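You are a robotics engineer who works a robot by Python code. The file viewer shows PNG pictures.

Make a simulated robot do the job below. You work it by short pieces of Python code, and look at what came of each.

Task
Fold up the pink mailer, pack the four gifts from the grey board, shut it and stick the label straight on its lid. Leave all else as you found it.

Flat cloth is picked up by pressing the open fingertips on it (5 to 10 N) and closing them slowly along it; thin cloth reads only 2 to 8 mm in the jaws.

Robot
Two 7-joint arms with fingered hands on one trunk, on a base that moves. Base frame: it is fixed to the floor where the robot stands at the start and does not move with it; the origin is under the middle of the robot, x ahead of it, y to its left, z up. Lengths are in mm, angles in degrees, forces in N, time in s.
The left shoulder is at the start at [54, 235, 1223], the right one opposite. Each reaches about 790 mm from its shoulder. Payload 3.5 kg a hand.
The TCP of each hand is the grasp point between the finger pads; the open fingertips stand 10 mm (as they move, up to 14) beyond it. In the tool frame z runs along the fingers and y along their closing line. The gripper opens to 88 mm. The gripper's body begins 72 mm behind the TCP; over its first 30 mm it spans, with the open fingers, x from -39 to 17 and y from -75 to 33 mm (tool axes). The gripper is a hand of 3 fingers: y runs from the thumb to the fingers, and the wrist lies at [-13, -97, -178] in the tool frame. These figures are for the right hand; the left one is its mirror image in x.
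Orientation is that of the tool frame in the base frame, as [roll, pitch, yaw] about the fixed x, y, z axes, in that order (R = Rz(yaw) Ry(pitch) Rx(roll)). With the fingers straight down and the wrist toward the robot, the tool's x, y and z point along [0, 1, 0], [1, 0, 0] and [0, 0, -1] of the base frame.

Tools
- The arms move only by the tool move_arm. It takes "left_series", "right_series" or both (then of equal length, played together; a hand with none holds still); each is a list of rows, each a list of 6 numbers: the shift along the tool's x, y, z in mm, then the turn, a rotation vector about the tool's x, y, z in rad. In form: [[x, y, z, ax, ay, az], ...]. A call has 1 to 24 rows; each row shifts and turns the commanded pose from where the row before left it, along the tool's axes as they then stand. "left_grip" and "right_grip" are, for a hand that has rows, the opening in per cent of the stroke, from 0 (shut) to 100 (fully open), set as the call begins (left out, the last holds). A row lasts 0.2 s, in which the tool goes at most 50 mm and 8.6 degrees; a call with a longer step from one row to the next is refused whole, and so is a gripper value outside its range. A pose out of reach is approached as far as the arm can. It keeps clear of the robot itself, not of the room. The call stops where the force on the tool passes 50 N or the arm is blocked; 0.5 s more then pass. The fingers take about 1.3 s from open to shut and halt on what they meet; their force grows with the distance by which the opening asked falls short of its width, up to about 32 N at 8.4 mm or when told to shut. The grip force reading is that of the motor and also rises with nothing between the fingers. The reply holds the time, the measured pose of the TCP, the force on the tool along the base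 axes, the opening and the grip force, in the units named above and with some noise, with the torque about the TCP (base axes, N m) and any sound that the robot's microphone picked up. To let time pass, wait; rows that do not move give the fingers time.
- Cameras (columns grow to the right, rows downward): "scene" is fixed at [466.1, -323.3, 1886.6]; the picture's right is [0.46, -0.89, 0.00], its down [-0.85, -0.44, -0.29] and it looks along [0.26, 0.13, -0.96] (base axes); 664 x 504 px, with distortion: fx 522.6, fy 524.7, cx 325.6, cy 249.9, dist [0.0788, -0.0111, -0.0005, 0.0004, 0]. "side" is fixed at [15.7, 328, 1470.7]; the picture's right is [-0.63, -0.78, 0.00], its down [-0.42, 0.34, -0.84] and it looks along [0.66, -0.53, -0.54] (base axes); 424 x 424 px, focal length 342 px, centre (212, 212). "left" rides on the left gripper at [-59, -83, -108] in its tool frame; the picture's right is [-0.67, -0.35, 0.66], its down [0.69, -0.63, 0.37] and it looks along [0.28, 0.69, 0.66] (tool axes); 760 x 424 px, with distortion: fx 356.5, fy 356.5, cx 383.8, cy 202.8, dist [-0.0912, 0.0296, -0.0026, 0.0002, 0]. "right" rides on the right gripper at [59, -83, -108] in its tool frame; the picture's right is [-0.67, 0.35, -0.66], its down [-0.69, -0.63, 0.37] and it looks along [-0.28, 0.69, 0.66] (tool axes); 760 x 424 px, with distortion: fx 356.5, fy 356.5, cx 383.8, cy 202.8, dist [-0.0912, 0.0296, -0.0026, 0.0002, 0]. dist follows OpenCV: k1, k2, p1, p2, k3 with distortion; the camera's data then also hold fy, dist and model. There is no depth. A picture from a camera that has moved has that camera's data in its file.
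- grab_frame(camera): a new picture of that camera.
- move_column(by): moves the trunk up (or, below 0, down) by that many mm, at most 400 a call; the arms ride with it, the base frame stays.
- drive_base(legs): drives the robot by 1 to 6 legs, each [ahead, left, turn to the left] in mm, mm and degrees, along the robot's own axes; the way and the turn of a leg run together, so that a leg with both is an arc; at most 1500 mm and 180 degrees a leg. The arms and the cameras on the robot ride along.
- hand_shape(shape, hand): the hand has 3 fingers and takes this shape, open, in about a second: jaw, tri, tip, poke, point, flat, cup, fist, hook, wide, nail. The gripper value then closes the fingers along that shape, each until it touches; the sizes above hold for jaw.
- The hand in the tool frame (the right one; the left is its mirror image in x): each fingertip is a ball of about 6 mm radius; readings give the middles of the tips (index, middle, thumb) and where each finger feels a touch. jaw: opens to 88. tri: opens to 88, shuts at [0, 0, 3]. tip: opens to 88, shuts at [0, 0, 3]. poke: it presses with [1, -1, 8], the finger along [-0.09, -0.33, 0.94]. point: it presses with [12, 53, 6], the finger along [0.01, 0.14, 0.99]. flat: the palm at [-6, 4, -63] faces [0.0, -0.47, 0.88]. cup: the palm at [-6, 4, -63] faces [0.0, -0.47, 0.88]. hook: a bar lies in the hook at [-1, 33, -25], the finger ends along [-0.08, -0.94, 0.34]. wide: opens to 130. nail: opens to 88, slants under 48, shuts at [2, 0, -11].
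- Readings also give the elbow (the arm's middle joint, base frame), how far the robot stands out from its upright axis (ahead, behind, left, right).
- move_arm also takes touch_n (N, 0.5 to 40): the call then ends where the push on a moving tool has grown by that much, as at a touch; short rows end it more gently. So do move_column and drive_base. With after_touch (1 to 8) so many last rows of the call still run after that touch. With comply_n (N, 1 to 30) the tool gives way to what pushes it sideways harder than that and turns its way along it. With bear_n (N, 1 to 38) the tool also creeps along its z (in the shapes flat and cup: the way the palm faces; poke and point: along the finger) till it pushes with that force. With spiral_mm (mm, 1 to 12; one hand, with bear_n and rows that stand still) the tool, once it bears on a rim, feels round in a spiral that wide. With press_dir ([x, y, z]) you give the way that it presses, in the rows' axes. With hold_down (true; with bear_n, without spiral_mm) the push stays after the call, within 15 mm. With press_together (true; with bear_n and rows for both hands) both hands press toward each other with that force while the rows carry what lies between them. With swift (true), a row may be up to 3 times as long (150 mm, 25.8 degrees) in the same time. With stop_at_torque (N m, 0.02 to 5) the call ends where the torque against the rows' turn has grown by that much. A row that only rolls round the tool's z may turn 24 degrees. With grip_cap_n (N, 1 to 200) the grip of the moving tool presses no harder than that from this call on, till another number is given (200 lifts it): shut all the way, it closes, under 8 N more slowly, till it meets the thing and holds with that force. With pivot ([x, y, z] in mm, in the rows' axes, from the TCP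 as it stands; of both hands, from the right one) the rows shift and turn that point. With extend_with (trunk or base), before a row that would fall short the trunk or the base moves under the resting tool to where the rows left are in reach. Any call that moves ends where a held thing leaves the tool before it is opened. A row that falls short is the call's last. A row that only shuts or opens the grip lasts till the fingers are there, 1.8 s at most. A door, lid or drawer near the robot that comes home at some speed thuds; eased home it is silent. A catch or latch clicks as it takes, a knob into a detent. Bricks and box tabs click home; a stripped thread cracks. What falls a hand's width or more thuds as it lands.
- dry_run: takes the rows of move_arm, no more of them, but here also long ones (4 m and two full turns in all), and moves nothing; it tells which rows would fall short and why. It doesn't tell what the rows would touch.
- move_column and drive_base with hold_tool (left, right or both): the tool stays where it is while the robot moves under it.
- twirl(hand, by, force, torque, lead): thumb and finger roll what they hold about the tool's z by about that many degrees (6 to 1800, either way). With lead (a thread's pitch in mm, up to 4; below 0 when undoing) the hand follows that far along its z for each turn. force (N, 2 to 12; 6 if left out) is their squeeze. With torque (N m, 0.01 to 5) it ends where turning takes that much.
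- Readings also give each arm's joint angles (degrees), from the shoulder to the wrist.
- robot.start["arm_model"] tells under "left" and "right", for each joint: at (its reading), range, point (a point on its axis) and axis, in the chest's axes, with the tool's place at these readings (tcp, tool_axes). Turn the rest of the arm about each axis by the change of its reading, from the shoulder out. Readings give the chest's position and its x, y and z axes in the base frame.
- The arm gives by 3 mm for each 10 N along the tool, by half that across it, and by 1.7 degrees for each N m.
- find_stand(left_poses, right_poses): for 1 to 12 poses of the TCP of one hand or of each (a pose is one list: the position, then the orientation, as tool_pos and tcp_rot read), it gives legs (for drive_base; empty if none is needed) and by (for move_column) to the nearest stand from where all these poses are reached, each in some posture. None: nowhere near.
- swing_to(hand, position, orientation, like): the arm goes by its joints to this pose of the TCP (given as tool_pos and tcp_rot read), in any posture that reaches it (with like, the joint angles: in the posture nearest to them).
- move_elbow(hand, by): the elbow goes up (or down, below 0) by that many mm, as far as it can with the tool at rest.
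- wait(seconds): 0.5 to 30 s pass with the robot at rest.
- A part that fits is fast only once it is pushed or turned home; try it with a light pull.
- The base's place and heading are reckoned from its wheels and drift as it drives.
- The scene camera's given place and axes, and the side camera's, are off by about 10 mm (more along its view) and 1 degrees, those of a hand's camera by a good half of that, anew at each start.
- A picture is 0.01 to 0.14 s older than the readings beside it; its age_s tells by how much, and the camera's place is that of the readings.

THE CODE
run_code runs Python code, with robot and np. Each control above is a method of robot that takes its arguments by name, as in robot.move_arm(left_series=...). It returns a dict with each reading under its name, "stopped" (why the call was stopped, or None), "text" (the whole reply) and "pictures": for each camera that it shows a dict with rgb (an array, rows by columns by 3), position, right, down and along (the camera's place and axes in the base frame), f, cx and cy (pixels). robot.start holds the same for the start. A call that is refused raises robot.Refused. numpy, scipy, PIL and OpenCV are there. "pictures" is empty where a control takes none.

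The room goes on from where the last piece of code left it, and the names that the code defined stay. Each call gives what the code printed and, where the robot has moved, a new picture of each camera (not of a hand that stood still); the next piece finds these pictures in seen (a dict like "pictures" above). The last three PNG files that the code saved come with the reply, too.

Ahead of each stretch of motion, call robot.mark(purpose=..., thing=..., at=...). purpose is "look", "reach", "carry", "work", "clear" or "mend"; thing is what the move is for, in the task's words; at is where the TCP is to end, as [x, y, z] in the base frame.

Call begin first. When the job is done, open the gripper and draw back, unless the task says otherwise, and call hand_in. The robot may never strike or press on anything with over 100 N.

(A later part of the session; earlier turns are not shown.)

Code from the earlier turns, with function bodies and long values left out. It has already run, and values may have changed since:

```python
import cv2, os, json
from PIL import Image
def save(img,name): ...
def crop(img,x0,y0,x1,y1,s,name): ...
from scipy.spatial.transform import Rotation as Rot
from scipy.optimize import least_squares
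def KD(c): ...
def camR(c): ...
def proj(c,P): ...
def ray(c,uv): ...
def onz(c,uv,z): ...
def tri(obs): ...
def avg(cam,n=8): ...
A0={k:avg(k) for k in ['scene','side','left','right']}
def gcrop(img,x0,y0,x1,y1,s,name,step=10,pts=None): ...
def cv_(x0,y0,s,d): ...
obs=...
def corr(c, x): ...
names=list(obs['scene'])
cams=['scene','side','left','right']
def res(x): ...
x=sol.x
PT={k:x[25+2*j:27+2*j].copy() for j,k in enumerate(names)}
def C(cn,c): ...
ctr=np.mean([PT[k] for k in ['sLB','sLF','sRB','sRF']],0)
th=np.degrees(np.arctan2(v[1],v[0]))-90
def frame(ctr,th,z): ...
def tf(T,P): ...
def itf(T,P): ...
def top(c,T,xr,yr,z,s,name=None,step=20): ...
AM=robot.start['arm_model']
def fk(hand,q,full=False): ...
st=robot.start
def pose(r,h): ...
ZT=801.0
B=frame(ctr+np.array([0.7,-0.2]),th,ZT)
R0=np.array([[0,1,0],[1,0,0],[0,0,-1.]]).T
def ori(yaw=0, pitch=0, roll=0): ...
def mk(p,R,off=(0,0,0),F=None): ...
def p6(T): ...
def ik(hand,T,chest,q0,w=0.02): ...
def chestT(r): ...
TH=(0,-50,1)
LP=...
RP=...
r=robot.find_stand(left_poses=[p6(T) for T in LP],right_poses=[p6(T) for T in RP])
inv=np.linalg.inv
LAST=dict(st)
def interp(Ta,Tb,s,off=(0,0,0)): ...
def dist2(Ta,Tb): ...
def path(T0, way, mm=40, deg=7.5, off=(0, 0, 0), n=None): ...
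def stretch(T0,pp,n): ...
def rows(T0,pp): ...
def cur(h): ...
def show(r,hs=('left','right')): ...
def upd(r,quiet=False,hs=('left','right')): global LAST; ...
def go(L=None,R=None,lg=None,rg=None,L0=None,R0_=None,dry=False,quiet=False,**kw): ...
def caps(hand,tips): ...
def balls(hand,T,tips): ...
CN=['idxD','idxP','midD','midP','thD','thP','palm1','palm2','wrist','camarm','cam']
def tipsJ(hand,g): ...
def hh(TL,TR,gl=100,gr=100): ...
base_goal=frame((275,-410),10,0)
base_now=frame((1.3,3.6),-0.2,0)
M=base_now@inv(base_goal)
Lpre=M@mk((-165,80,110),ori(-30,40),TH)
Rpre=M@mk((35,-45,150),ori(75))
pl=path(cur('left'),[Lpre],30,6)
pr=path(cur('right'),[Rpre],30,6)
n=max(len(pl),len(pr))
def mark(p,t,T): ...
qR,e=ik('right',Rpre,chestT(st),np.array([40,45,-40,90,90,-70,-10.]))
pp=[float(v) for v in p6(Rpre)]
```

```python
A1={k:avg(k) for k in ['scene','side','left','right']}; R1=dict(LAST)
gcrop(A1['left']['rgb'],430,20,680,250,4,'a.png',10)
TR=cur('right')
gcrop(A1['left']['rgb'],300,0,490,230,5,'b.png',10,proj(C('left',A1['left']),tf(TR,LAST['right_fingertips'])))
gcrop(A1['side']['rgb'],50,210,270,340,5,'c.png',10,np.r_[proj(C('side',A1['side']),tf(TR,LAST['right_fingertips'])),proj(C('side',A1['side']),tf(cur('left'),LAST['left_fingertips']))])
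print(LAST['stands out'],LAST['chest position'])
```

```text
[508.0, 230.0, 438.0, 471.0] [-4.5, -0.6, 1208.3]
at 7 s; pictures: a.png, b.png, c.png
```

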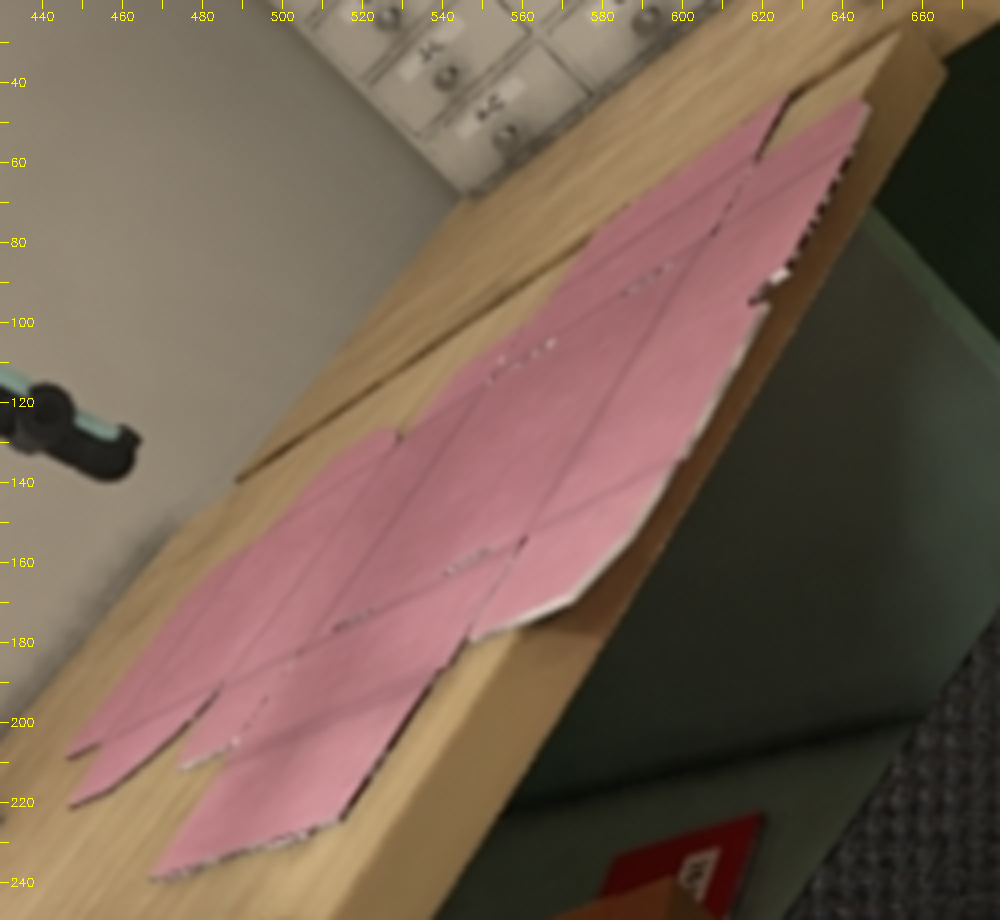

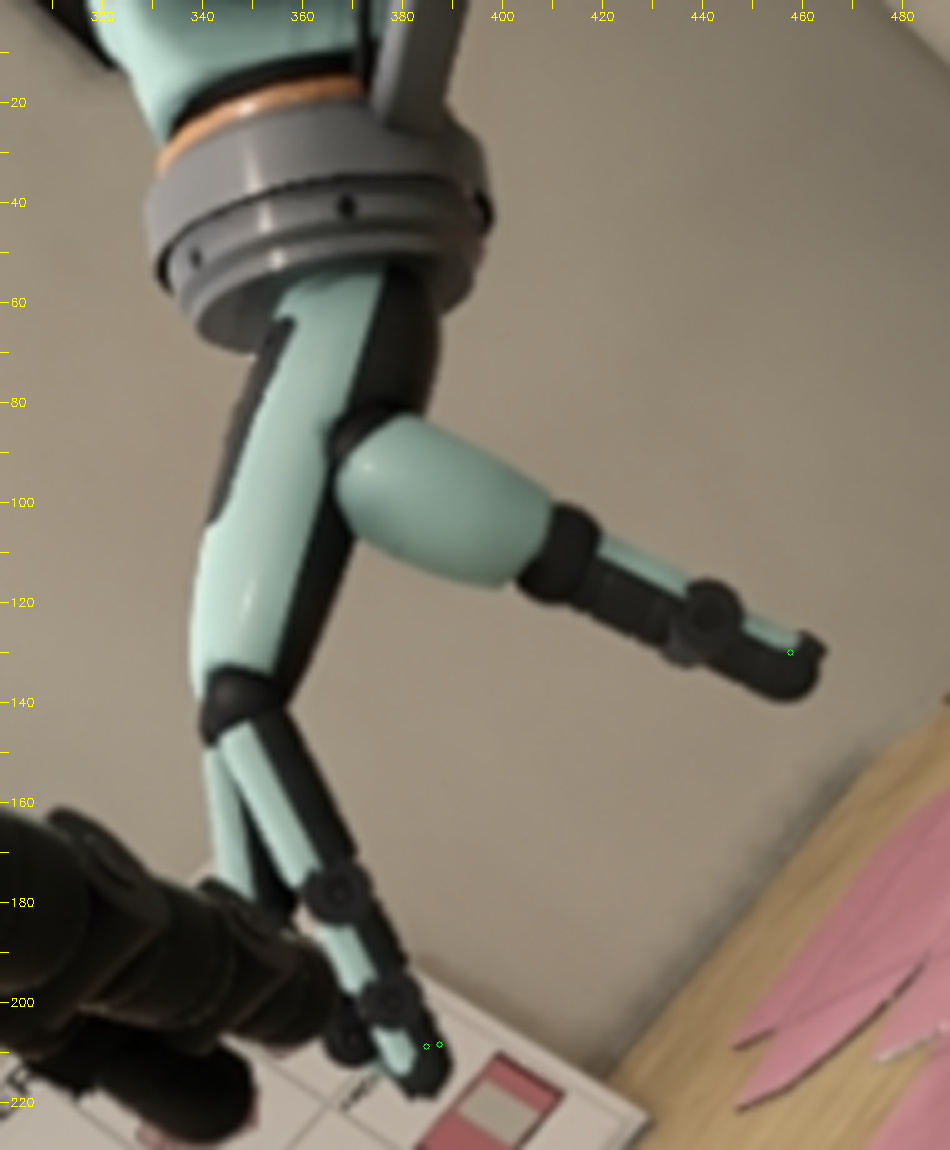

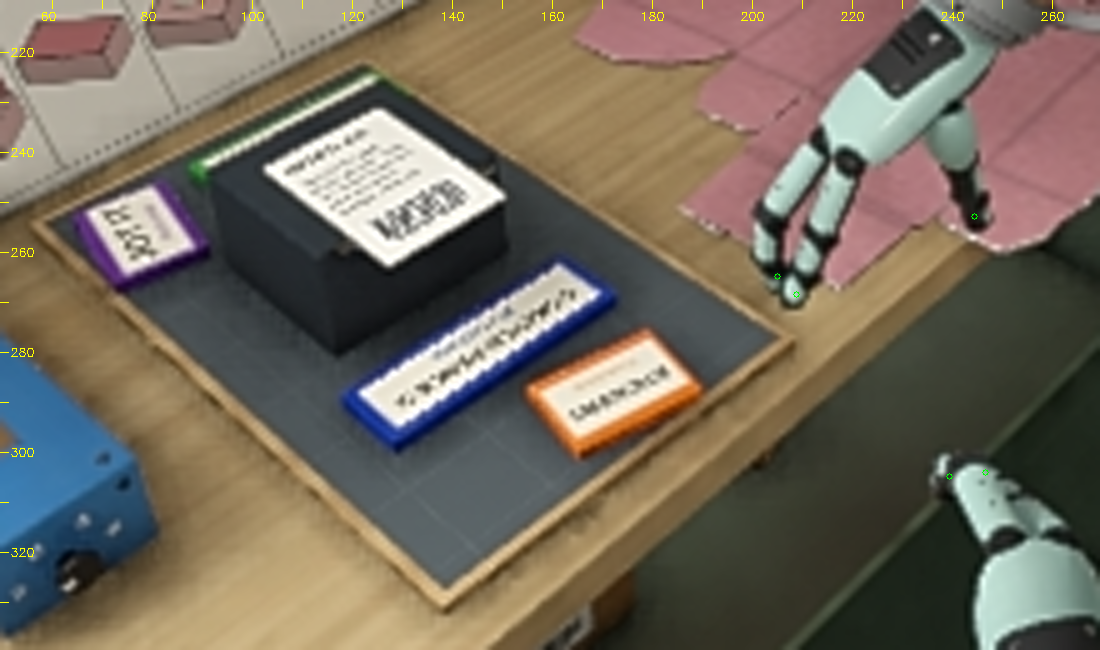

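```python
mark('reach','pink mailer',frame((262,-410),10,0)@inv(base_now)@cur('right'))
r=upd(robot.drive_base(legs=[[225,-434,10.2]])); print(r['robot x, y, heading'],r['stands out'],r['chest position'])
```

```text
t 10.4 stopped None
left tcpB [-140.2   68.5  143.6] F [-0.3 -0.   0. ] w 87.8 ff 0.0 tipsB [[-108.5, 44.7, 173.5], [-100.6, 55.9, 173.4], [-172.3, 87.8, 110.9]] q [47.0, 36.0, -101.0, 143.0, -6.0, -116.0, 125.0] elb [437.0, -3.0, 1021.0]
right tcpB [ 25.2 -39.8 150.1] F [-0.5  0.  -0.4] w 87.5 ff 0.1 tipsB [[32.4, 8.8, 147.0], [46.3, 7.4, 147.5], [12.8, -87.6, 148.9]] q [52.0, 44.0, -44.0, 102.0, 103.0, -80.0, -2.0] elb [604.0, -751.0, 1086.0]
[262.1, -410.5, 10.2] [509.0, 261.0, 437.0, 472.0] [261.1, -413.0, 1209.5]
at 10 s; pictures: scene, right, left, side
```

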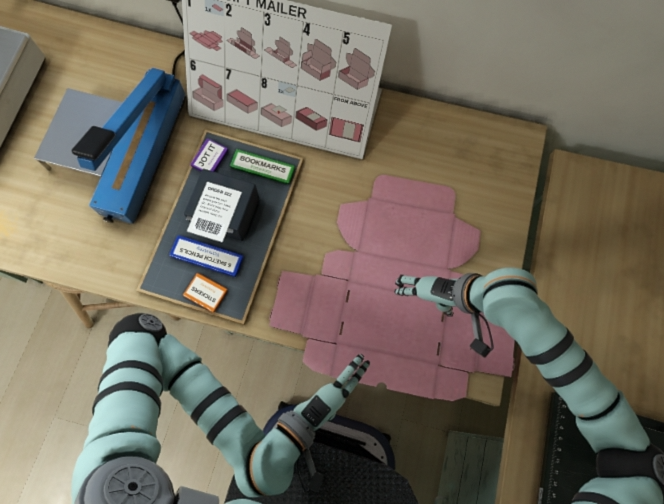

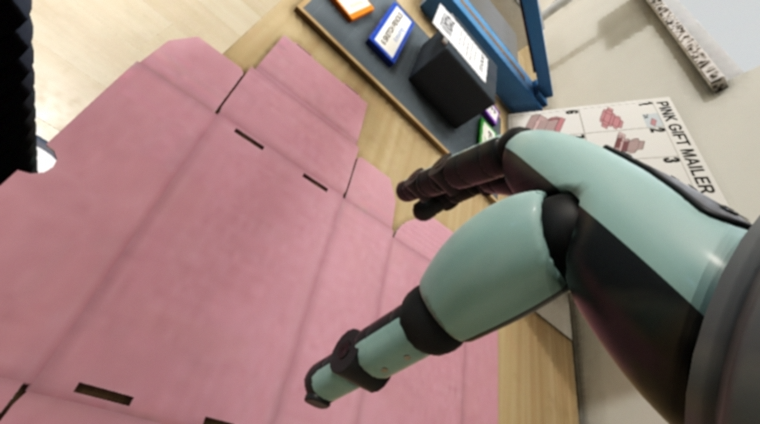

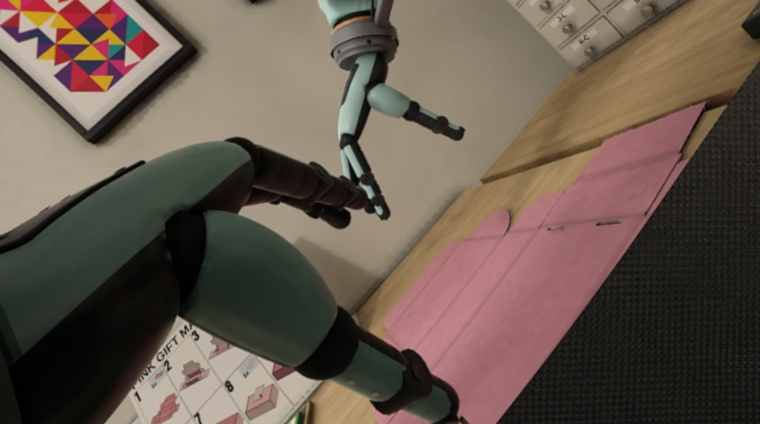

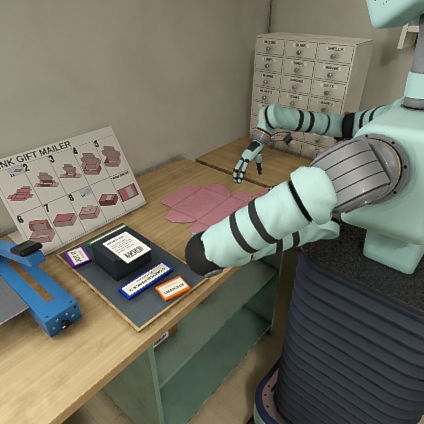

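```python
A2={k:avg(k) for k in ['scene','side','left','right']}; R2=dict(LAST)
BP={k:itf(frame(ctr,th,0),np.r_[PT[k],0]) for k in names}
allp=tf(B,np.array(list(BP.values())))
gcrop(A2['right']['rgb'],0,20,400,424,2.5 if 0 else 3,'a.png',10,proj(C('right',A2['right']),allp))
gcrop(A2['left']['rgb'],460,90,720,300,4,'b.png',10,proj(C('left',A2['left']),allp))
gcrop(A2['scene']['rgb'],220,260,500,504,4,'c.png',10,np.r_[proj(C('scene',A2['scene']),tf(cur('right'),LAST['right_fingertips'])),proj(C('scene',A2['scene']),tf(cur('left'),LAST['left_fingertips']))])
```

```text
at 10 s; pictures: a.png, b.png, c.png
```

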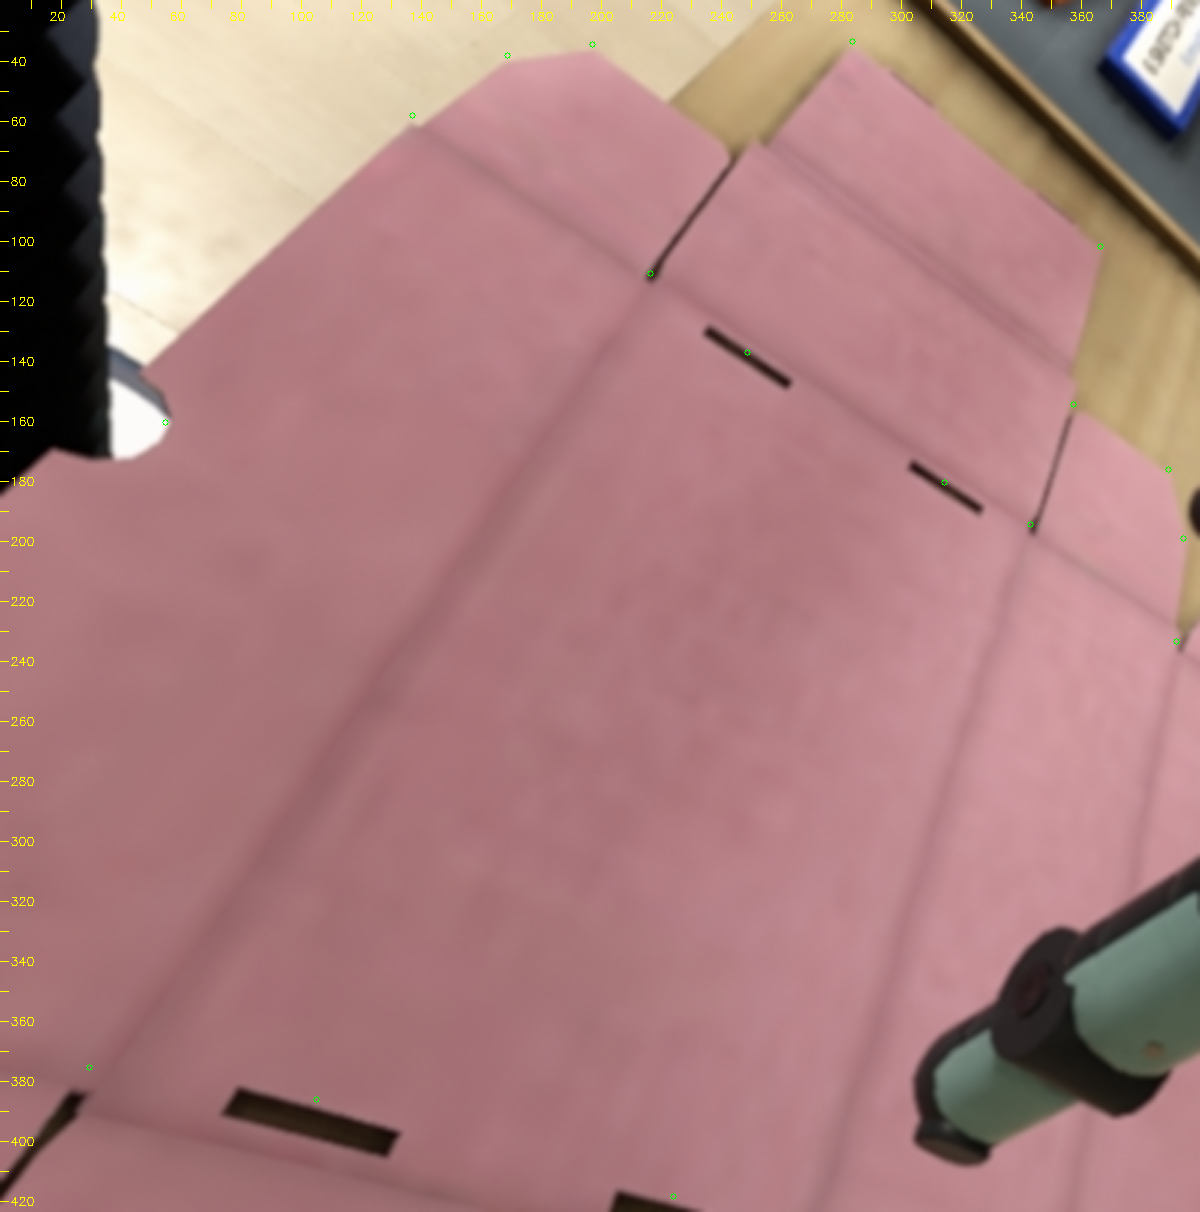

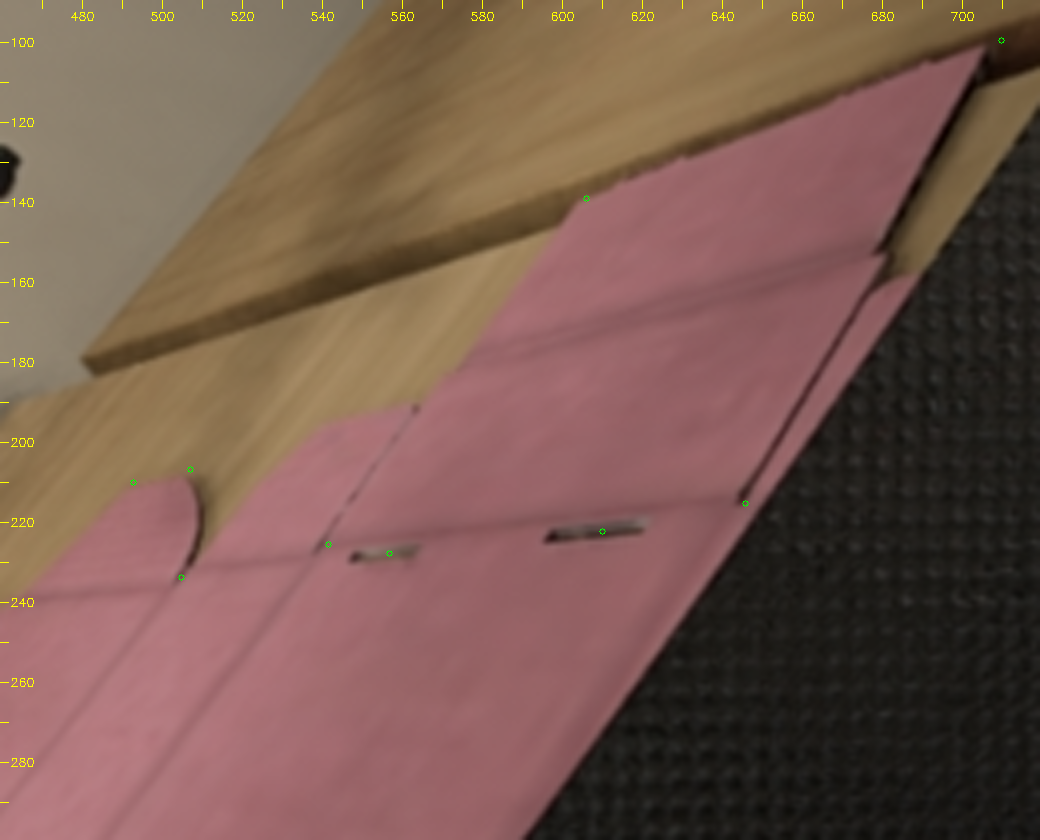

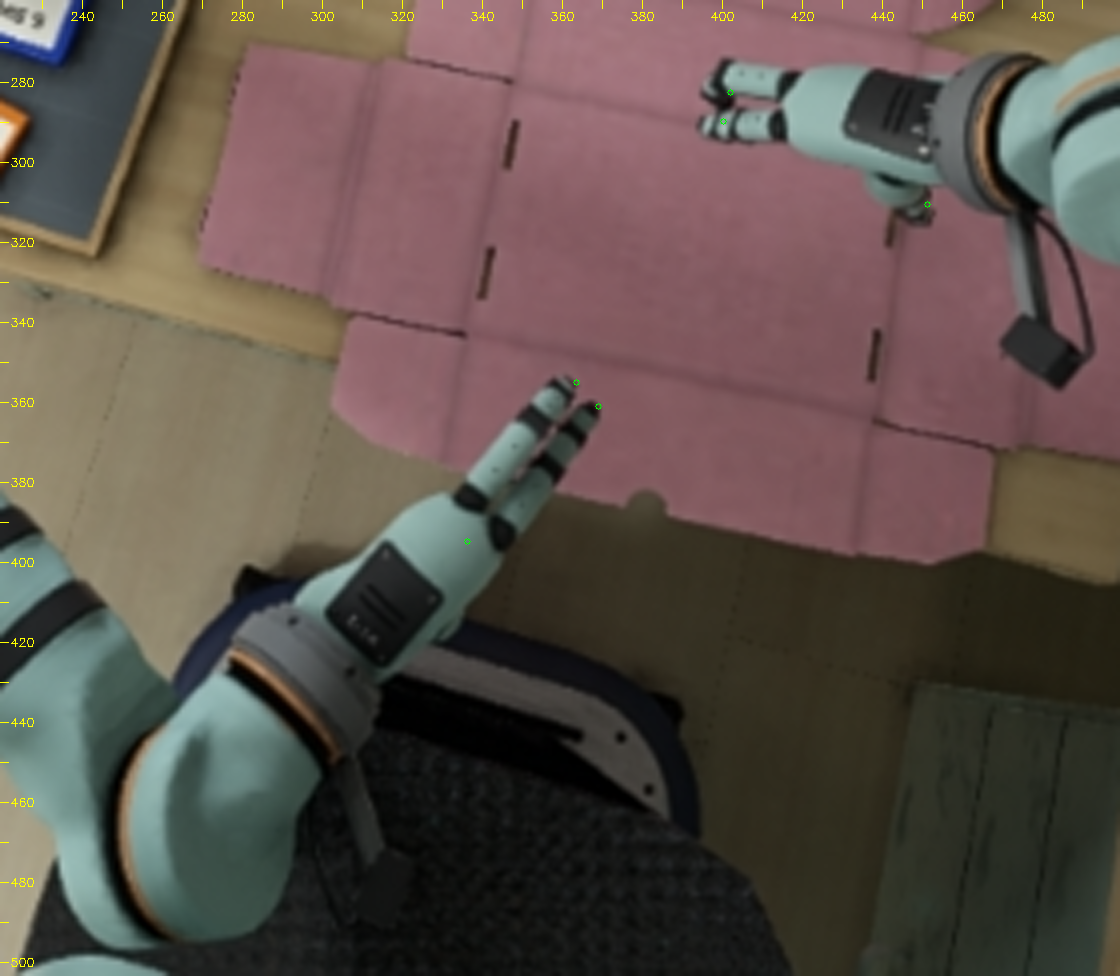

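```python
OB=[(cn,A0[cn],0,obs[cn]) for cn in cams]
OB.append(('left',A1['left'],0,cv_(430,20,4,dict(sLF=(467,561),sLB=(354,620),sRF=(646,280),cLF=(525,540),eLF=(573,595),iLF=(342,818),iLB=(150,878),wL=(68,805),fL=(688,455),iRF=(785,97)))))
OB.append(('right',A2['right'],1,cv_(0,20,3,dict(sLF=(748,357),sLB=(946,487),sRF=(311,1122),cLF=(650,280),cLB=(1032,535),cRF=(77,1095),fL=(412,124),eLF=(593,50),eLF2=(507,62),iLF=(852,46),iLB=(1103,250),notch=(171,420),hL=(1180,650)))))
OB.append(('left',A2['left'],1,cv_(460,90,4,dict(sRB=(384,555),sRF=(597,531),cRF=(740,503),cRB=(318,548),iRF=(984,45),iRB=(580,200),hR=(176,585),wR2=(187,473),wR=(133,483)))))
def movec(c,T):
    d=dict(c); d['position']=tf(T,c['position'])
    for k in ('right','down','along'): d[k]=T[:3,:3]@c[k]
    return d
def odo(o): return frame((262+o[0],-410+o[1]),o[2],0)@frame((-262,410),0,0)
def res2(x):
    r=[]; z=x[24]; o=x[-3:]
    for i,cn in enumerate(cams):
        xx=x[6*i:6*i+6]; s=1 if i<2 else 0.55
        r+=list(xx[:3]/(np.array([6,6,12])*s))+list(xx[3:]/(np.radians(0.6)*s))
    for cn,c,stand,ob in OB:
        i=cams.index(cn); c=corr(c,x[6*i:6*i+6])
        if stand==0 and i>=2 or i<2: c=movec(c,odo(o))   # into the frame of the present readings
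        J=[names.index(k) for k in ob]
        r+=list(((proj(c,[[x[25+2*j],x[26+2*j],z] for j in J])-np.array(list(ob.values())))/0.7).ravel())
    r+=[o[0]/5,o[1]/5,o[2]/0.4]
    return np.array(r)
sol=least_squares(res2,np.r_[x,0,0,0],loss='soft_l1'); x2=sol.x
print('z',x2[24],sol.cost,'odo',x2[-3:])
for i,cn in enumerate(cams): print(cn,np.round(x2[6*i:6*i+3],1),np.round(np.degrees(x2[6*i+3:6*i+6]),2))
PT2={k:x2[25+2*j:27+2*j].copy() for j,k in enumerate(names)}
ctr2=np.mean([PT2[k] for k in ['sLB','sLF','sRB','sRF']],0)
v=(PT2['iLB']+PT2['iLF']-PT2['iRB']-PT2['iRF']); th2=np.degrees(np.arctan2(v[1],v[0]))-90; print(ctr2,th2,B[:3,3])
print({k:np.round(itf(frame(ctr2,th2,0),np.r_[PT2[k],0])[:2],1).tolist() for k in names})
cov=np.linalg.inv(sol.jac.T@sol.jac); print(np.sqrt(np.diag(cov))[24:29])
CX={cn:x2[6*i:6*i+6].copy() for i,cn in enumerate(cams)}; ODO=odo(x2[-3:])
def C(cn,c):
    c=corr(c,CX[cn]); return movec(c,ODO) if cn in('scene','side') else c
cl=C('left',A2['left']); cs=C('scene',A2['scene'])
n_=np.cross(*ray(cl,[(690,158),(591,299)]))
for uv in [(345,449),(370,458),(395,472)]:
    d=ray(cs,uv)[0]; t=(cl['position']-cs['position'])@n_/(d@n_); p=cs['position']+t*d; print(np.round(p),np.round(itf(B,p)))
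print(itf(B,cl['position']))
```

```text
z 801.6812559648936 28.068732922275867 odo [ 0.61302833 -0.58513393  0.0547835 ]
scene [ 0.8 -5.7 -1.9] [0.35 0.83 0.45]
side [ 5.4 -2.6  7.8] [-0.46 -0.01 -0.33]
left [ 2.1 -2.3  3.4] [ 0.12 -0.13  0.2 ]
right [-0.7 -0.5 -0. ] [ 0.46 -0.32 -0.61]
[ 700.39473663 -377.07147955] 15.103950011016906 [ 696.18538272 -376.42648107  801.        ]
{'sLB': [35.1, 101.6], 'sLF': [-34.9, 101.7], 'cLB': [68.8, 105.8], 'cLF': [-67.4, 106.2], 'iLB': [60.8, 250.5], 'iLF': [-60.0, 250.8], 'eLF': [-117.5, 167.1], 'eLF2': [-130.3, 142.6], 'fL': [-134.8, 105.2], 'notch': [-125.4, 5.5], 'eLB': [70.8, 165.1], 'eLB1': [118.0, 167.4], 'eLB2': [131.1, 141.8], 'sRB': [35.0, -101.4], 'sRF': [-35.2, -101.8], 'cRB': [67.2, -107.1], 'cRF': [-68.2, -106.0], 'iRB': [60.5, -251.7], 'iRF': [-59.6, -251.4], 'fR': [-135.1, -105.0], 'wL': [236.1, 155.9], 'wL2': [191.7, 156.0], 'wR': [236.0, -158.6], 'wR2': [193.1, -157.8], 'hL': [137.1, 97.9], 'hR': [136.5, -98.5]}
[1.90439702 1.42591403 1.43253818 1.2391236  1.30259769]
[ 440. -386.  947.] [-251.   56.  146.]
[ 446. -429.  948.] [-255.   12.  147.]
[ 446. -474.  955.] [-267.  -31.  154.]
[-283.88749309   80.23256256  172.5973638 ]
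at 10 s; pictures: none, as the robot has not moved
```

```python
B=frame(ctr2,th2,799.7)
def ori2(yaw=0,pitch=0,lean=0,side=0):
    # lean>0: the hand leans back toward -u (about v); side>0: leans toward +v (about u)
    return Rot.from_euler('y',-lean,degrees=True).as_matrix()@Rot.from_euler('x',-side,degrees=True).as_matrix()@ori(yaw,pitch)
MIDL=(9,6,3)
def fw(a,r=60,v=88,gap=7):
    A=np.radians(a); return np.array([-66.5-r*np.cos(A)-gap*np.sin(A),v,1+r*np.sin(A)-gap*np.cos(A)])
Lway=[mk((-160,100,40),ori2(-85,30,30),MIDL),mk((-146,88,-12),ori2(-90,30,32),MIDL)]
Larc=[mk(fw(a,r),ori2(-90,30,ln),MIDL) for a,r,ln in [(-2,68,32),(10,64,32),(25,62,30),(40,60,27),(55,59,22),(70,58,17),(85,58,10),(100,58,5)]]
pl=path(cur('left'),Lway,35,7)+Larc
go(L=pl,dry=True)
Rhold=mk((28,-35,9+12),ori(85))
pr=path(cur('right'),[Rhold],40,7)
go(R=pr,dry=True)
print([hh(T,Rhold,0,100) for T in pl])
```

```text
every row is in reach
left fingertips at the last pose, as now bent (base frame): [[609.0, -348.0, 881.0], [623.0, -346.0, 881.0], [595.0, -262.0, 833.0]]
every row is in reach
right fingertips at the last pose, as now bent (base frame): [[723.0, -355.0, 818.0], [737.0, -351.0, 818.0], [745.0, -451.0, 820.0]]
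[(169, 'midD', 'palm1'), (170, 'midD', 'palm1'), (172, 'midD', 'palm1'), (174, 'midD', 'idxP'), (175, 'midD', 'idxP'), (177, 'midD', 'idxP'), (181, 'midD', 'idxP'), (184, 'midD', 'idxP'), (189, 'midD', 'idxP'), (184, 'midD', 'idxD'), (177, 'midD', 'idxD'), (166, 'midD', 'idxD'), (162, 'midD', 'idxD'), (156, 'midD', 'idxP'), (146, 'midD', 'idxP'), (136, 'midD', 'idxP'), (124, 'midD', 'idxP'), (112, 'midD', 'idxP'), (100, 'midD', 'idxP')]
at 10 s; pictures: scene, side
```

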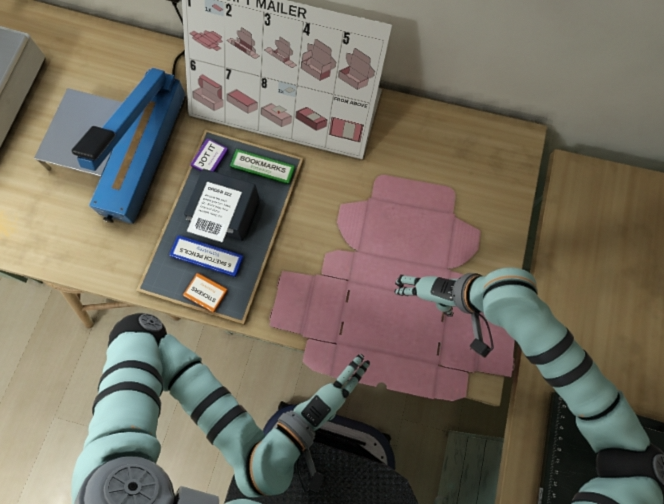

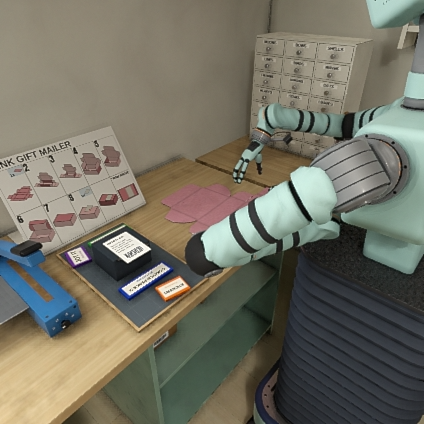

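```python
def mir(p,s): return [(a,b*s) for a,b in p]
PAN={'floor':(None,None,None,[(-66.5,-107),(66.5,-107),(66.5,107),(-66.5,107)]),
 'fw':('floor',(-66.5,0),(0,1),[(-66.5,-105),(-66.5,105),(-135.3,105),(-135.3,10),(-128,7),(-125,0),(-128,-7),(-135.3,-10),(-135.3,-105)]),
 'bw':('floor',(66.5,0),(0,-1),[(66.5,-105),(66.5,105),(135.5,105),(135.5,-105)]),
 'lid':('bw',(135.5,0),(0,-1),[(135.5,-97.5),(135.5,97.5),(264,97.5),(264,-97.5)]),
 'tuck':('lid',(264,0),(0,-1),[(264,-93),(264,93),(310,93),(320,88),(326,76),(326,-76),(320,-88),(310,-93)])}
for sd,s in (('L',1),('R',-1)):
    PAN['eF'+sd]=('fw',(0,105*s),(s,0),mir([(-69.5,105),(-69.5,166.5),(-117.5,167),(-130.5,142.5),(-133,105)],s))
    PAN['eB'+sd]=('bw',(0,105*s),(s,0),mir([(69.5,105),(69.5,166.5),(117.5,167),(130.5,142.5),(133,105)],s))
    PAN['o'+sd]=('floor',(0,107*s),(s,0),mir([(-67,107),(67,107),(67,177),(-67,177)],s))
    PAN['s'+sd]=('o'+sd,(0,177*s),(s,0),mir([(-63,177),(63,177),(63,183),(-63,183)],s))
    PAN['i'+sd]=('s'+sd,(0,183*s),(s,0),mir([(-63,183),(63,183),(60.5,251),(47,251),(46,254),(24,254),(23,251),(-23,251),(-24,254),(-46,254),(-47,251),(-60.5,251)],s))
    PAN['w'+sd]=('lid',(0,97.5*s),(s,0),mir([(137.5,98),(143,113),(154,128),(171,144),(192,157),(236,157),(257,98)],s))
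ANG={k:0. for k in PAN}; HZ=1.
def panT(ang):
    T={}
    for k,(par,p,ax,poly) in PAN.items():
        if par is None: T[k]=np.eye(4); continue
        H=np.eye(4); H[:3,:3]=Rot.from_rotvec(np.radians(ang[k])*np.array([ax[0],ax[1],0.])).as_matrix(); c=np.array([p[0],p[1],HZ]); H[:3,3]=c-H[:3,:3]@c
        T[k]=T[par]@H
    return T
def ppt(k,u,v,ang=None,w=1): return tf(panT(ANG if ang is None else ang)[k],[u,v,w])
def polyd(poly,q):
    P=np.array(poly,float); Q=np.roll(P,-1,0); d=Q-P
    t=np.clip(((q[:,None]-P)*d).sum(2)/(d*d).sum(1),0,1); D=np.linalg.norm(q[:,None]-(P+t[...,None]*d),axis=2).min(1)
    c=((P[:,1]>q[:,None,1])!=(Q[:,1]>q[:,None,1]))&(q[:,None,0]<d[:,0]*(q[:,None,1]-P[:,1])/(d[:,1]+1e-12)+P[:,0])
    return np.where(c.sum(1)%2==1,0,D)
ROB=frame((262,-410),10.2,0); COVZ=947
def clear(hand,T,g,ang=None,lim=8,skip=()):
    tips=tipsJ(hand,g) if np.isscalar(g) else g
    P,r,I=balls(hand,T,tips); Pb=itf(B,P); o=[]
    for k,Tp in panT(ANG if ang is None else ang).items():
        if k in skip: continue
        q=itf(Tp,Pb); d=np.hypot(polyd(PAN[k][3],q[:,:2]),q[:,2]-1)-1-r
        if d.min()<lim: o.append((k,CN[I[d.argmin()]],round(float(d.min()),1)))
    e=(P[:,:2]-[637,-633])@np.array([0.981,0.194])
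    d=np.hypot(np.minimum(e,0),np.maximum(Pb[:,2],0))-r
    if d.min()<lim: o.append(('table',CN[I[d.argmin()]],round(float(d.min()),1)))
    q=itf(ROB,P); rad=(np.abs(q[:,0]/182)**2.4+np.abs(q[:,1]/195)**2.4)**(1/2.4)
    d=np.hypot(np.maximum(rad-1,0)*188,np.maximum(P[:,2]-COVZ,0))-r
    if d.min()<25: o.append(('cover',CN[I[d.argmin()]],round(float(d.min()),1)))
    return o
def overlay(cn,c,name,ang=None,box=None,s=3,F=None,extra=None,only=None):
    cc=C(cn,c); im=c['rgb']; F=B if F is None else F
    x0,y0,x1,y1=box if box else (0,0,im.shape[1],im.shape[0])
    out=gcrop(im,x0,y0,x1,y1,s,'/tmp/t.png',10 if s>=3 else 20)
    for k,Tp in panT(ANG if ang is None else ang).items():
        if only is not None and k not in only: continue
        P=np.array(PAN[k][3]+PAN[k][3][:1],float); P=np.vstack([np.linspace(a,b,8) for a,b in zip(P[:-1],P[1:])])
        W=tf(F@Tp,np.c_[P,np.ones(len(P))]); Q=(W-cc['position'])@camR(cc).T; ok=(Q[:,2]>10)&(np.hypot(Q[:,0],Q[:,1])<1.7*Q[:,2])
        uv=(proj(cc,W)-[x0,y0]+.5)*s
        for i in range(len(uv)-1):
            if ok[i] and ok[i+1]: cv2.line(out,tuple(int(t) for t in uv[i]),tuple(int(t) for t in uv[i+1]),(0,255,255),1,cv2.LINE_AA)
    if extra is not None:
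        for p in (proj(cc,extra)-[x0,y0]+.5)*s: cv2.circle(out,(int(p[0]),int(p[1])),3,(0,255,0),1)
    if name: save(out,name)
    return out
Lway=[mk((-165,120,75),ori2(-75,32,15),MIDL),mk((-152,92,12),ori2(-90,30,30),MIDL),mk((-146,88,-12),ori2(-90,30,32),MIDL)]
pl=path(cur('left'),Lway,35,7)
for i,T in enumerate(pl): print(i,np.round(itf(B,T[:3,3])),clear('left',T,max(0,100-15*i),lim=12))
for T,a in zip(Larc,[0,10,25,40,55,70,85,100]): print(a,clear('left',T,0,{**ANG,'fw':a}))
overlay('scene',A2['scene'],'a.png',box=(250,160,540,420),s=4)
```

```text
0 [-148.   79.  134.] [('cover', 'cam', -11.7)]
1 [-153.   86.  124.] [('cover', 'cam', -24.5)]
2 [-157.   94.  114.] [('cover', 'cam', -27.0)]
3 [-161.  101.  103.] [('cover', 'cam', -27.0)]
4 [-166.  109.   93.] [('cover', 'cam', -27.0)]
5 [-170.  117.   82.] [('cover', 'cam', -26.3)]
6 [-175.  124.   72.] [('cover', 'cam', -9.5)]
7 [-171.  118.   56.] [('cover', 'cam', -3.9)]
8 [-167.  111.   39.] [('cover', 'cam', 2.3)]
9 [-163.  105.   23.] [('cover', 'cam', 8.8)]
10 [-160.   99.    7.] [('cover', 'cam', 15.9)]
11 [-153.   95.  -17.] [('fw', 'midD', 8.1), ('cover', 'cam', 18.4)]
0 [('fw', 'midD', -3.1), ('eFL', 'thD', 7.0)]
10 [('fw', 'midD', -5.2), ('eFL', 'thD', 3.8)]
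25 [('fw', 'midD', -4.9), ('eFL', 'thD', 4.1)]
40 [('fw', 'midD', -4.9), ('eFL', 'thD', 4.8)]
55 [('fw', 'midD', -3.5), ('eFL', 'thD', 5.9)]
70 [('fw', 'midD', -1.7), ('eFL', 'thD', 7.1)]
85 [('fw', 'midD', -0.5), ('eFL', 'thD', 7.3)]
100 [('fw', 'midD', -0.4), ('eFL', 'thD', 6.8)]
at 10 s; pictures: t.png, a.png
```

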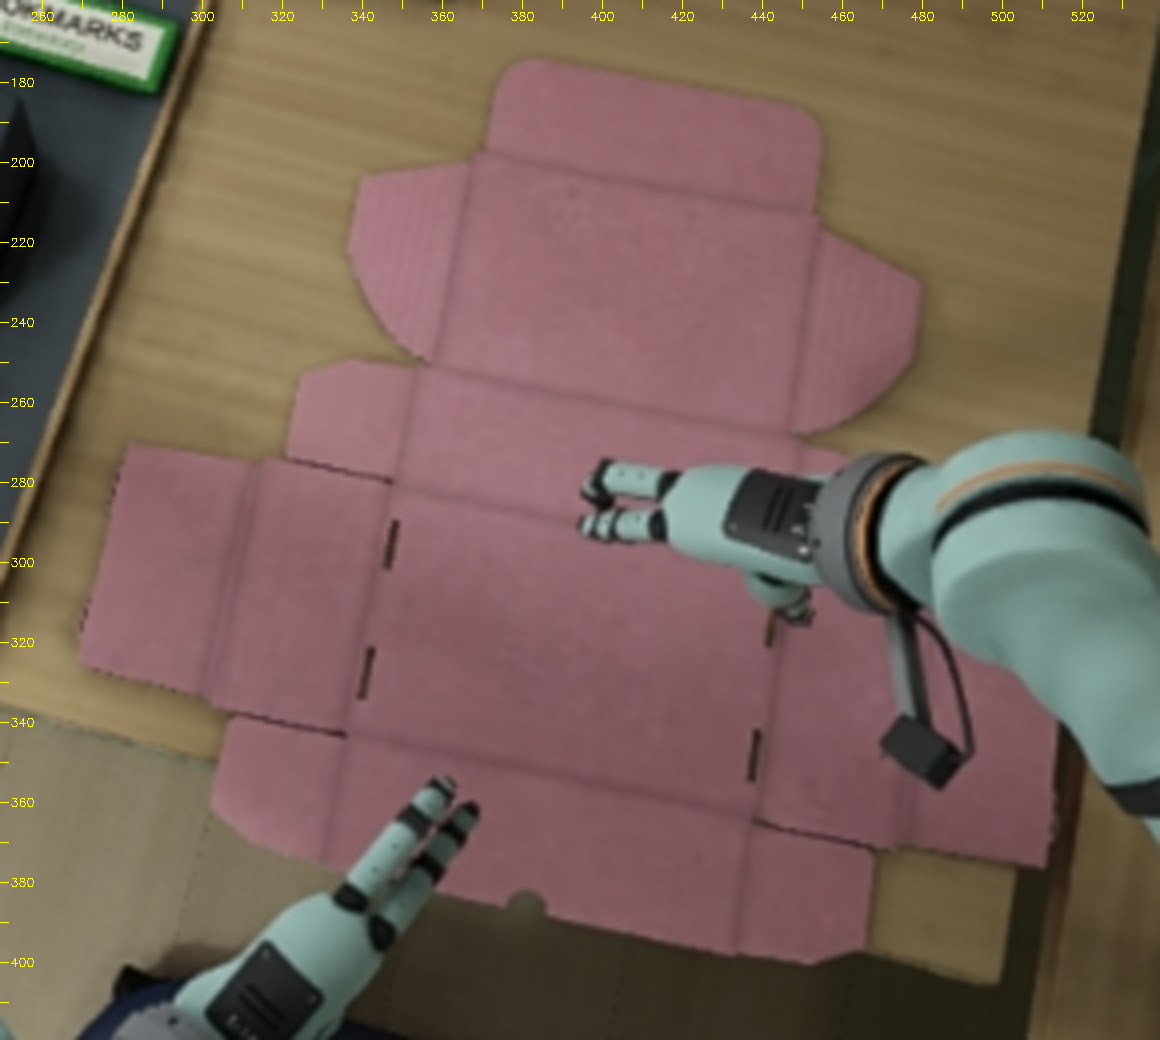

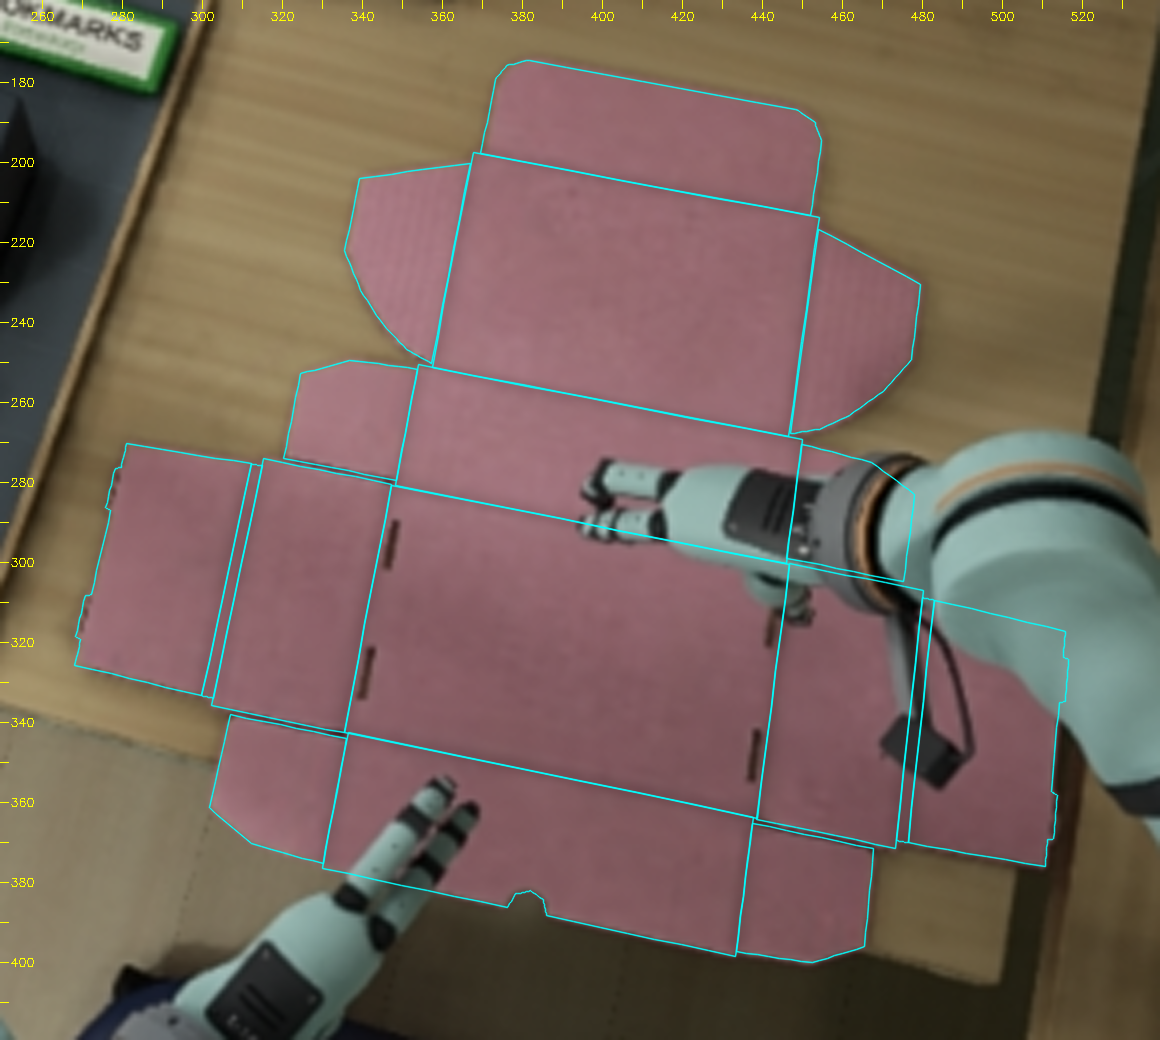

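```python
_save=save
def save(img,name):
    if name and not name.startswith('/tmp'): Image.fromarray(img).save(name)
Lway=[mk((-115,130,150),ori2(-65,34,3),MIDL),mk((-135,140,85),ori2(-90,34,18),MIDL),mk((-154,98,16),ori2(-90,32,30),MIDL)]
pl=path(cur('left'),Lway,30,7.5)
for i,T in enumerate(pl): print(i,np.round(itf(B,T[:3,3])),clear('left',T,max(0,100-15*i),lim=12))
```

```text
0 [-140.   83.  146.] [('cover', 'cam', 3.3)]
1 [-137.   96.  146.] [('cover', 'cam', 5.3)]
2 [-133.  108.  147.] [('cover', 'cam', 7.7)]
3 [-129.  120.  148.] [('cover', 'cam', 13.1)]
4 [-126.  132.  149.] []
5 [-130.  136.  132.] []
6 [-135.  139.  115.] []
7 [-139.  143.   98.] []
8 [-143.  147.   81.] []
9 [-149.  133.   58.] []
10 [-155.  119.   34.] []
11 [-161.  105.   11.] [('cover', 'cam', 20.4)]
at 10 s; pictures: none, as the robot has not moved
```

```python
Rhold=mk((28,-35,9+2+10),ori(85,-1))
mark('reach','pink mailer',Rhold)
go(L=pl,R=path(cur('right'),[Rhold],40,7),lg=0)
Rt=mk((28,-35,6),ori(85,-1))
mark('work','pink mailer',mk((28,-35,11),ori(85,-1)))
go(R=path(cur('right'),[Rt],3,7),touch_n=3)
```

```text
t 11.1 stopped None
left tcpB [-142.    81.1  146. ] F [ 0.3 -0.2  0.9] w 68.1 ff 0.0 tipsB [[-117.9, 58.1, 169.5], [-109.0, 69.6, 169.5], [-166.9, 98.5, 118.7]] q [69.0, 34.0, -119.0, 144.0, 8.0, -129.0, 151.0] elb [512.0, -26.0, 1102.0]
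right tcpB [ 20.7 -36.9 140.4] F [ 1.2 -0.2 -0.3] w 87.5 ff 0.1 tipsB [[27.5, 11.7, 137.2], [41.5, 10.5, 137.7], [8.6, -84.8, 139.3]] q [51.0, 43.0, -44.0, 101.0, 103.0, -80.0, -4.0] elb [601.0, -750.0, 1080.0]
  > left hand out of reach, approached as far as the arm can: row 1 (row 1: joint 4 at its end (1 is at the shoulder); short by 5.0 mm and 3.0 degrees)
  > left joints allow a turn about the tool's z of: [10.0, -10.0]
  > right joints allow a turn about the tool's z of: [110.0, -230.0]
Traceback (most recent call last):
  File "code19", line 7, in <module>
    go(R=path(cur('right'),[Rt],3,7),touch_n=3)
    ~~^^^^^^^^^^^^^^^^^^^^^^^^^^^^^^^^^^^^^^^^^
  File "code10", line 52, in go
    r=robot.move_arm(**a,**kw)
Refused: the rows must be a list of 1 to 24 entries
at 11 s; pictures: scene, right, left, side
```

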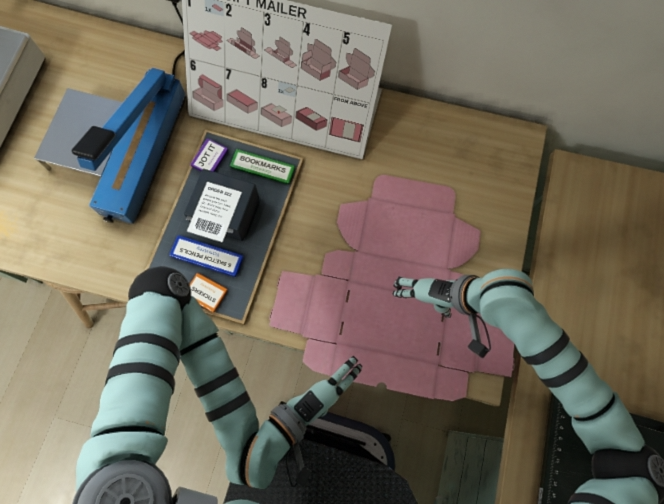

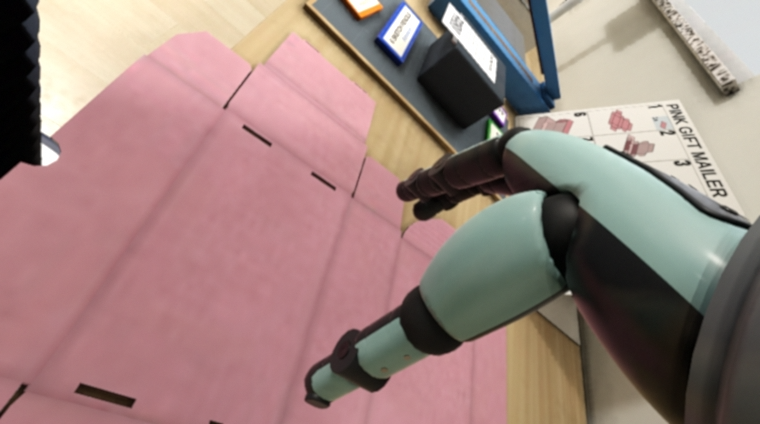

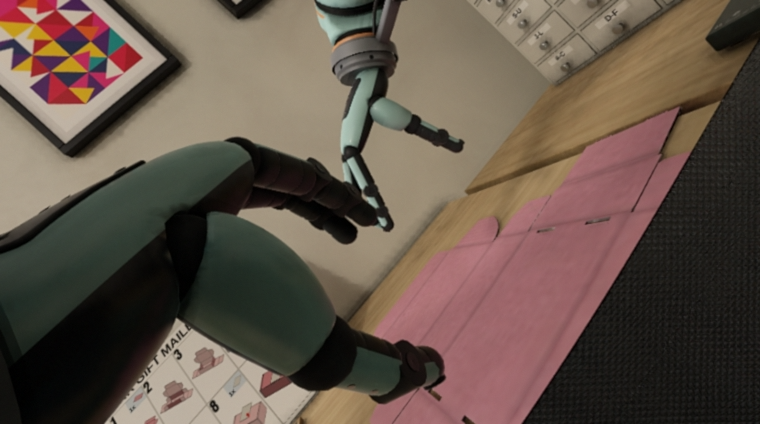

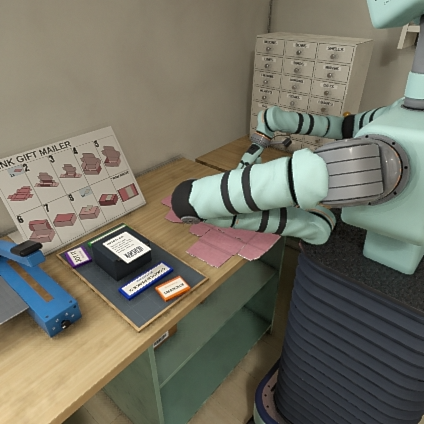

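```python
def simq(h,pp,q0=None):
    q=np.array(LAST[h+'_joint angles'] if q0 is None else q0,float); ch=chestT(LAST); o=[]
    for T in pp:
        q,e=ik(h,T,ch,q); o.append((np.round(q).astype(int).tolist(),round(e,1),np.round(itf(B,tf(ch,fk(h,q,True)[2][3]))).astype(int).tolist()))
    return o
Lway=[mk((-55,105,165),ori2(-55,34,0),MIDL),mk((-85,135,100),ori2(-80,32,10),MIDL),mk((-140,130,50),ori2(-90,32,24),MIDL),mk((-154,98,16),ori2(-90,32,30),MIDL)]
pl=path(cur('left'),Lway,30,7.5)
pr=stretch(cur('right'),path(cur('right'),[Rhold],40,7),len(pl))
for i,(T,q) in enumerate(zip(pl,simq('left',pl))): print(i,np.round(itf(B,T[:3,3])),clear('left',T,max(0,70-15*i),lim=12),q,hh(T,pr[i],50,100))
go(L=pl+[mk((-146,88,-12),ori2(-90,30,32),MIDL)]+Larc,dry=True)
```

```text
0 [-117.   89.  152.] [('cover', 'cam', 13.4)] ([93, 30, -135, 143, 11, -122, 171], np.float64(3.1), [-55, 335, 411]) (121, 'midD', 'idxP')
1 [-91.  97. 158.] [] ([104, 34, -143, 142, -2, -104, 171], np.float64(0.0), [-59, 340, 473]) (105, 'midD', 'idxP')
2 [-66. 105. 164.] [] ([109, 42, -146, 137, -20, -82, 168], np.float64(0.0), [-71, 372, 507]) (95, 'midD', 'idxP')
3 [-73. 114. 148.] [] ([104, 46, -146, 135, -32, -75, 162], np.float64(0.0), [-74, 397, 488]) (103, 'midD', 'idxP')
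4 [-80. 123. 131.] [] ([101, 48, -146, 131, -44, -69, 159], np.float64(0.0), [-77, 415, 473]) (113, 'midD', 'idxP')
5 [-88. 131. 114.] [] ([98, 50, -146, 128, -55, -64, 158], np.float64(0.0), [-80, 427, 461]) (124, 'midD', 'idxP')
6 [-95. 140.  98.] [] ([95, 51, -146, 124, -66, -60, 159], np.float64(0.0), [-82, 435, 449]) (135, 'midD', 'idxP')
7 [-112.  139.   80.] [] ([91, 49, -146, 124, -65, -62, 151], np.float64(0.0), [-79, 431, 430]) (149, 'midD', 'idxP')
8 [-130.  138.   63.] [] ([88, 47, -146, 123, -65, -63, 143], np.float64(0.0), [-78, 427, 409]) (164, 'midD', 'idxP')
9 [-148.  137.   46.] [] ([84, 45, -146, 122, -66, -64, 135], np.float64(0.0), [-78, 423, 388]) (181, 'midD', 'idxP')
10 [-155.  121.   28.] [] ([80, 41, -144, 120, -61, -66, 129], np.float64(0.0), [-78, 411, 362]) (181, 'midD', 'idxP')
11 [-161.  105.   11.] [('cover', 'cam', 20.4)] ([76, 37, -142, 117, -58, -67, 124], np.float64(0.0), [-80, 398, 336]) (183, 'midD', 'idxP')
left hand would fall short: row 3 (row 3: joint 3, 7 at its end (1 is at the shoulder); short by 14.0 mm and 4.0 degrees; another posture of the arm reaches the last pose; with extend_with the robot looks for a place from which the rows are in reach)
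left fingertips at the last pose, as now bent (base frame): [[603.0, -316.0, 858.0], [616.0, -313.0, 860.0], [604.0, -296.0, 848.0]]
at 13 s; pictures: scene, left, side
```

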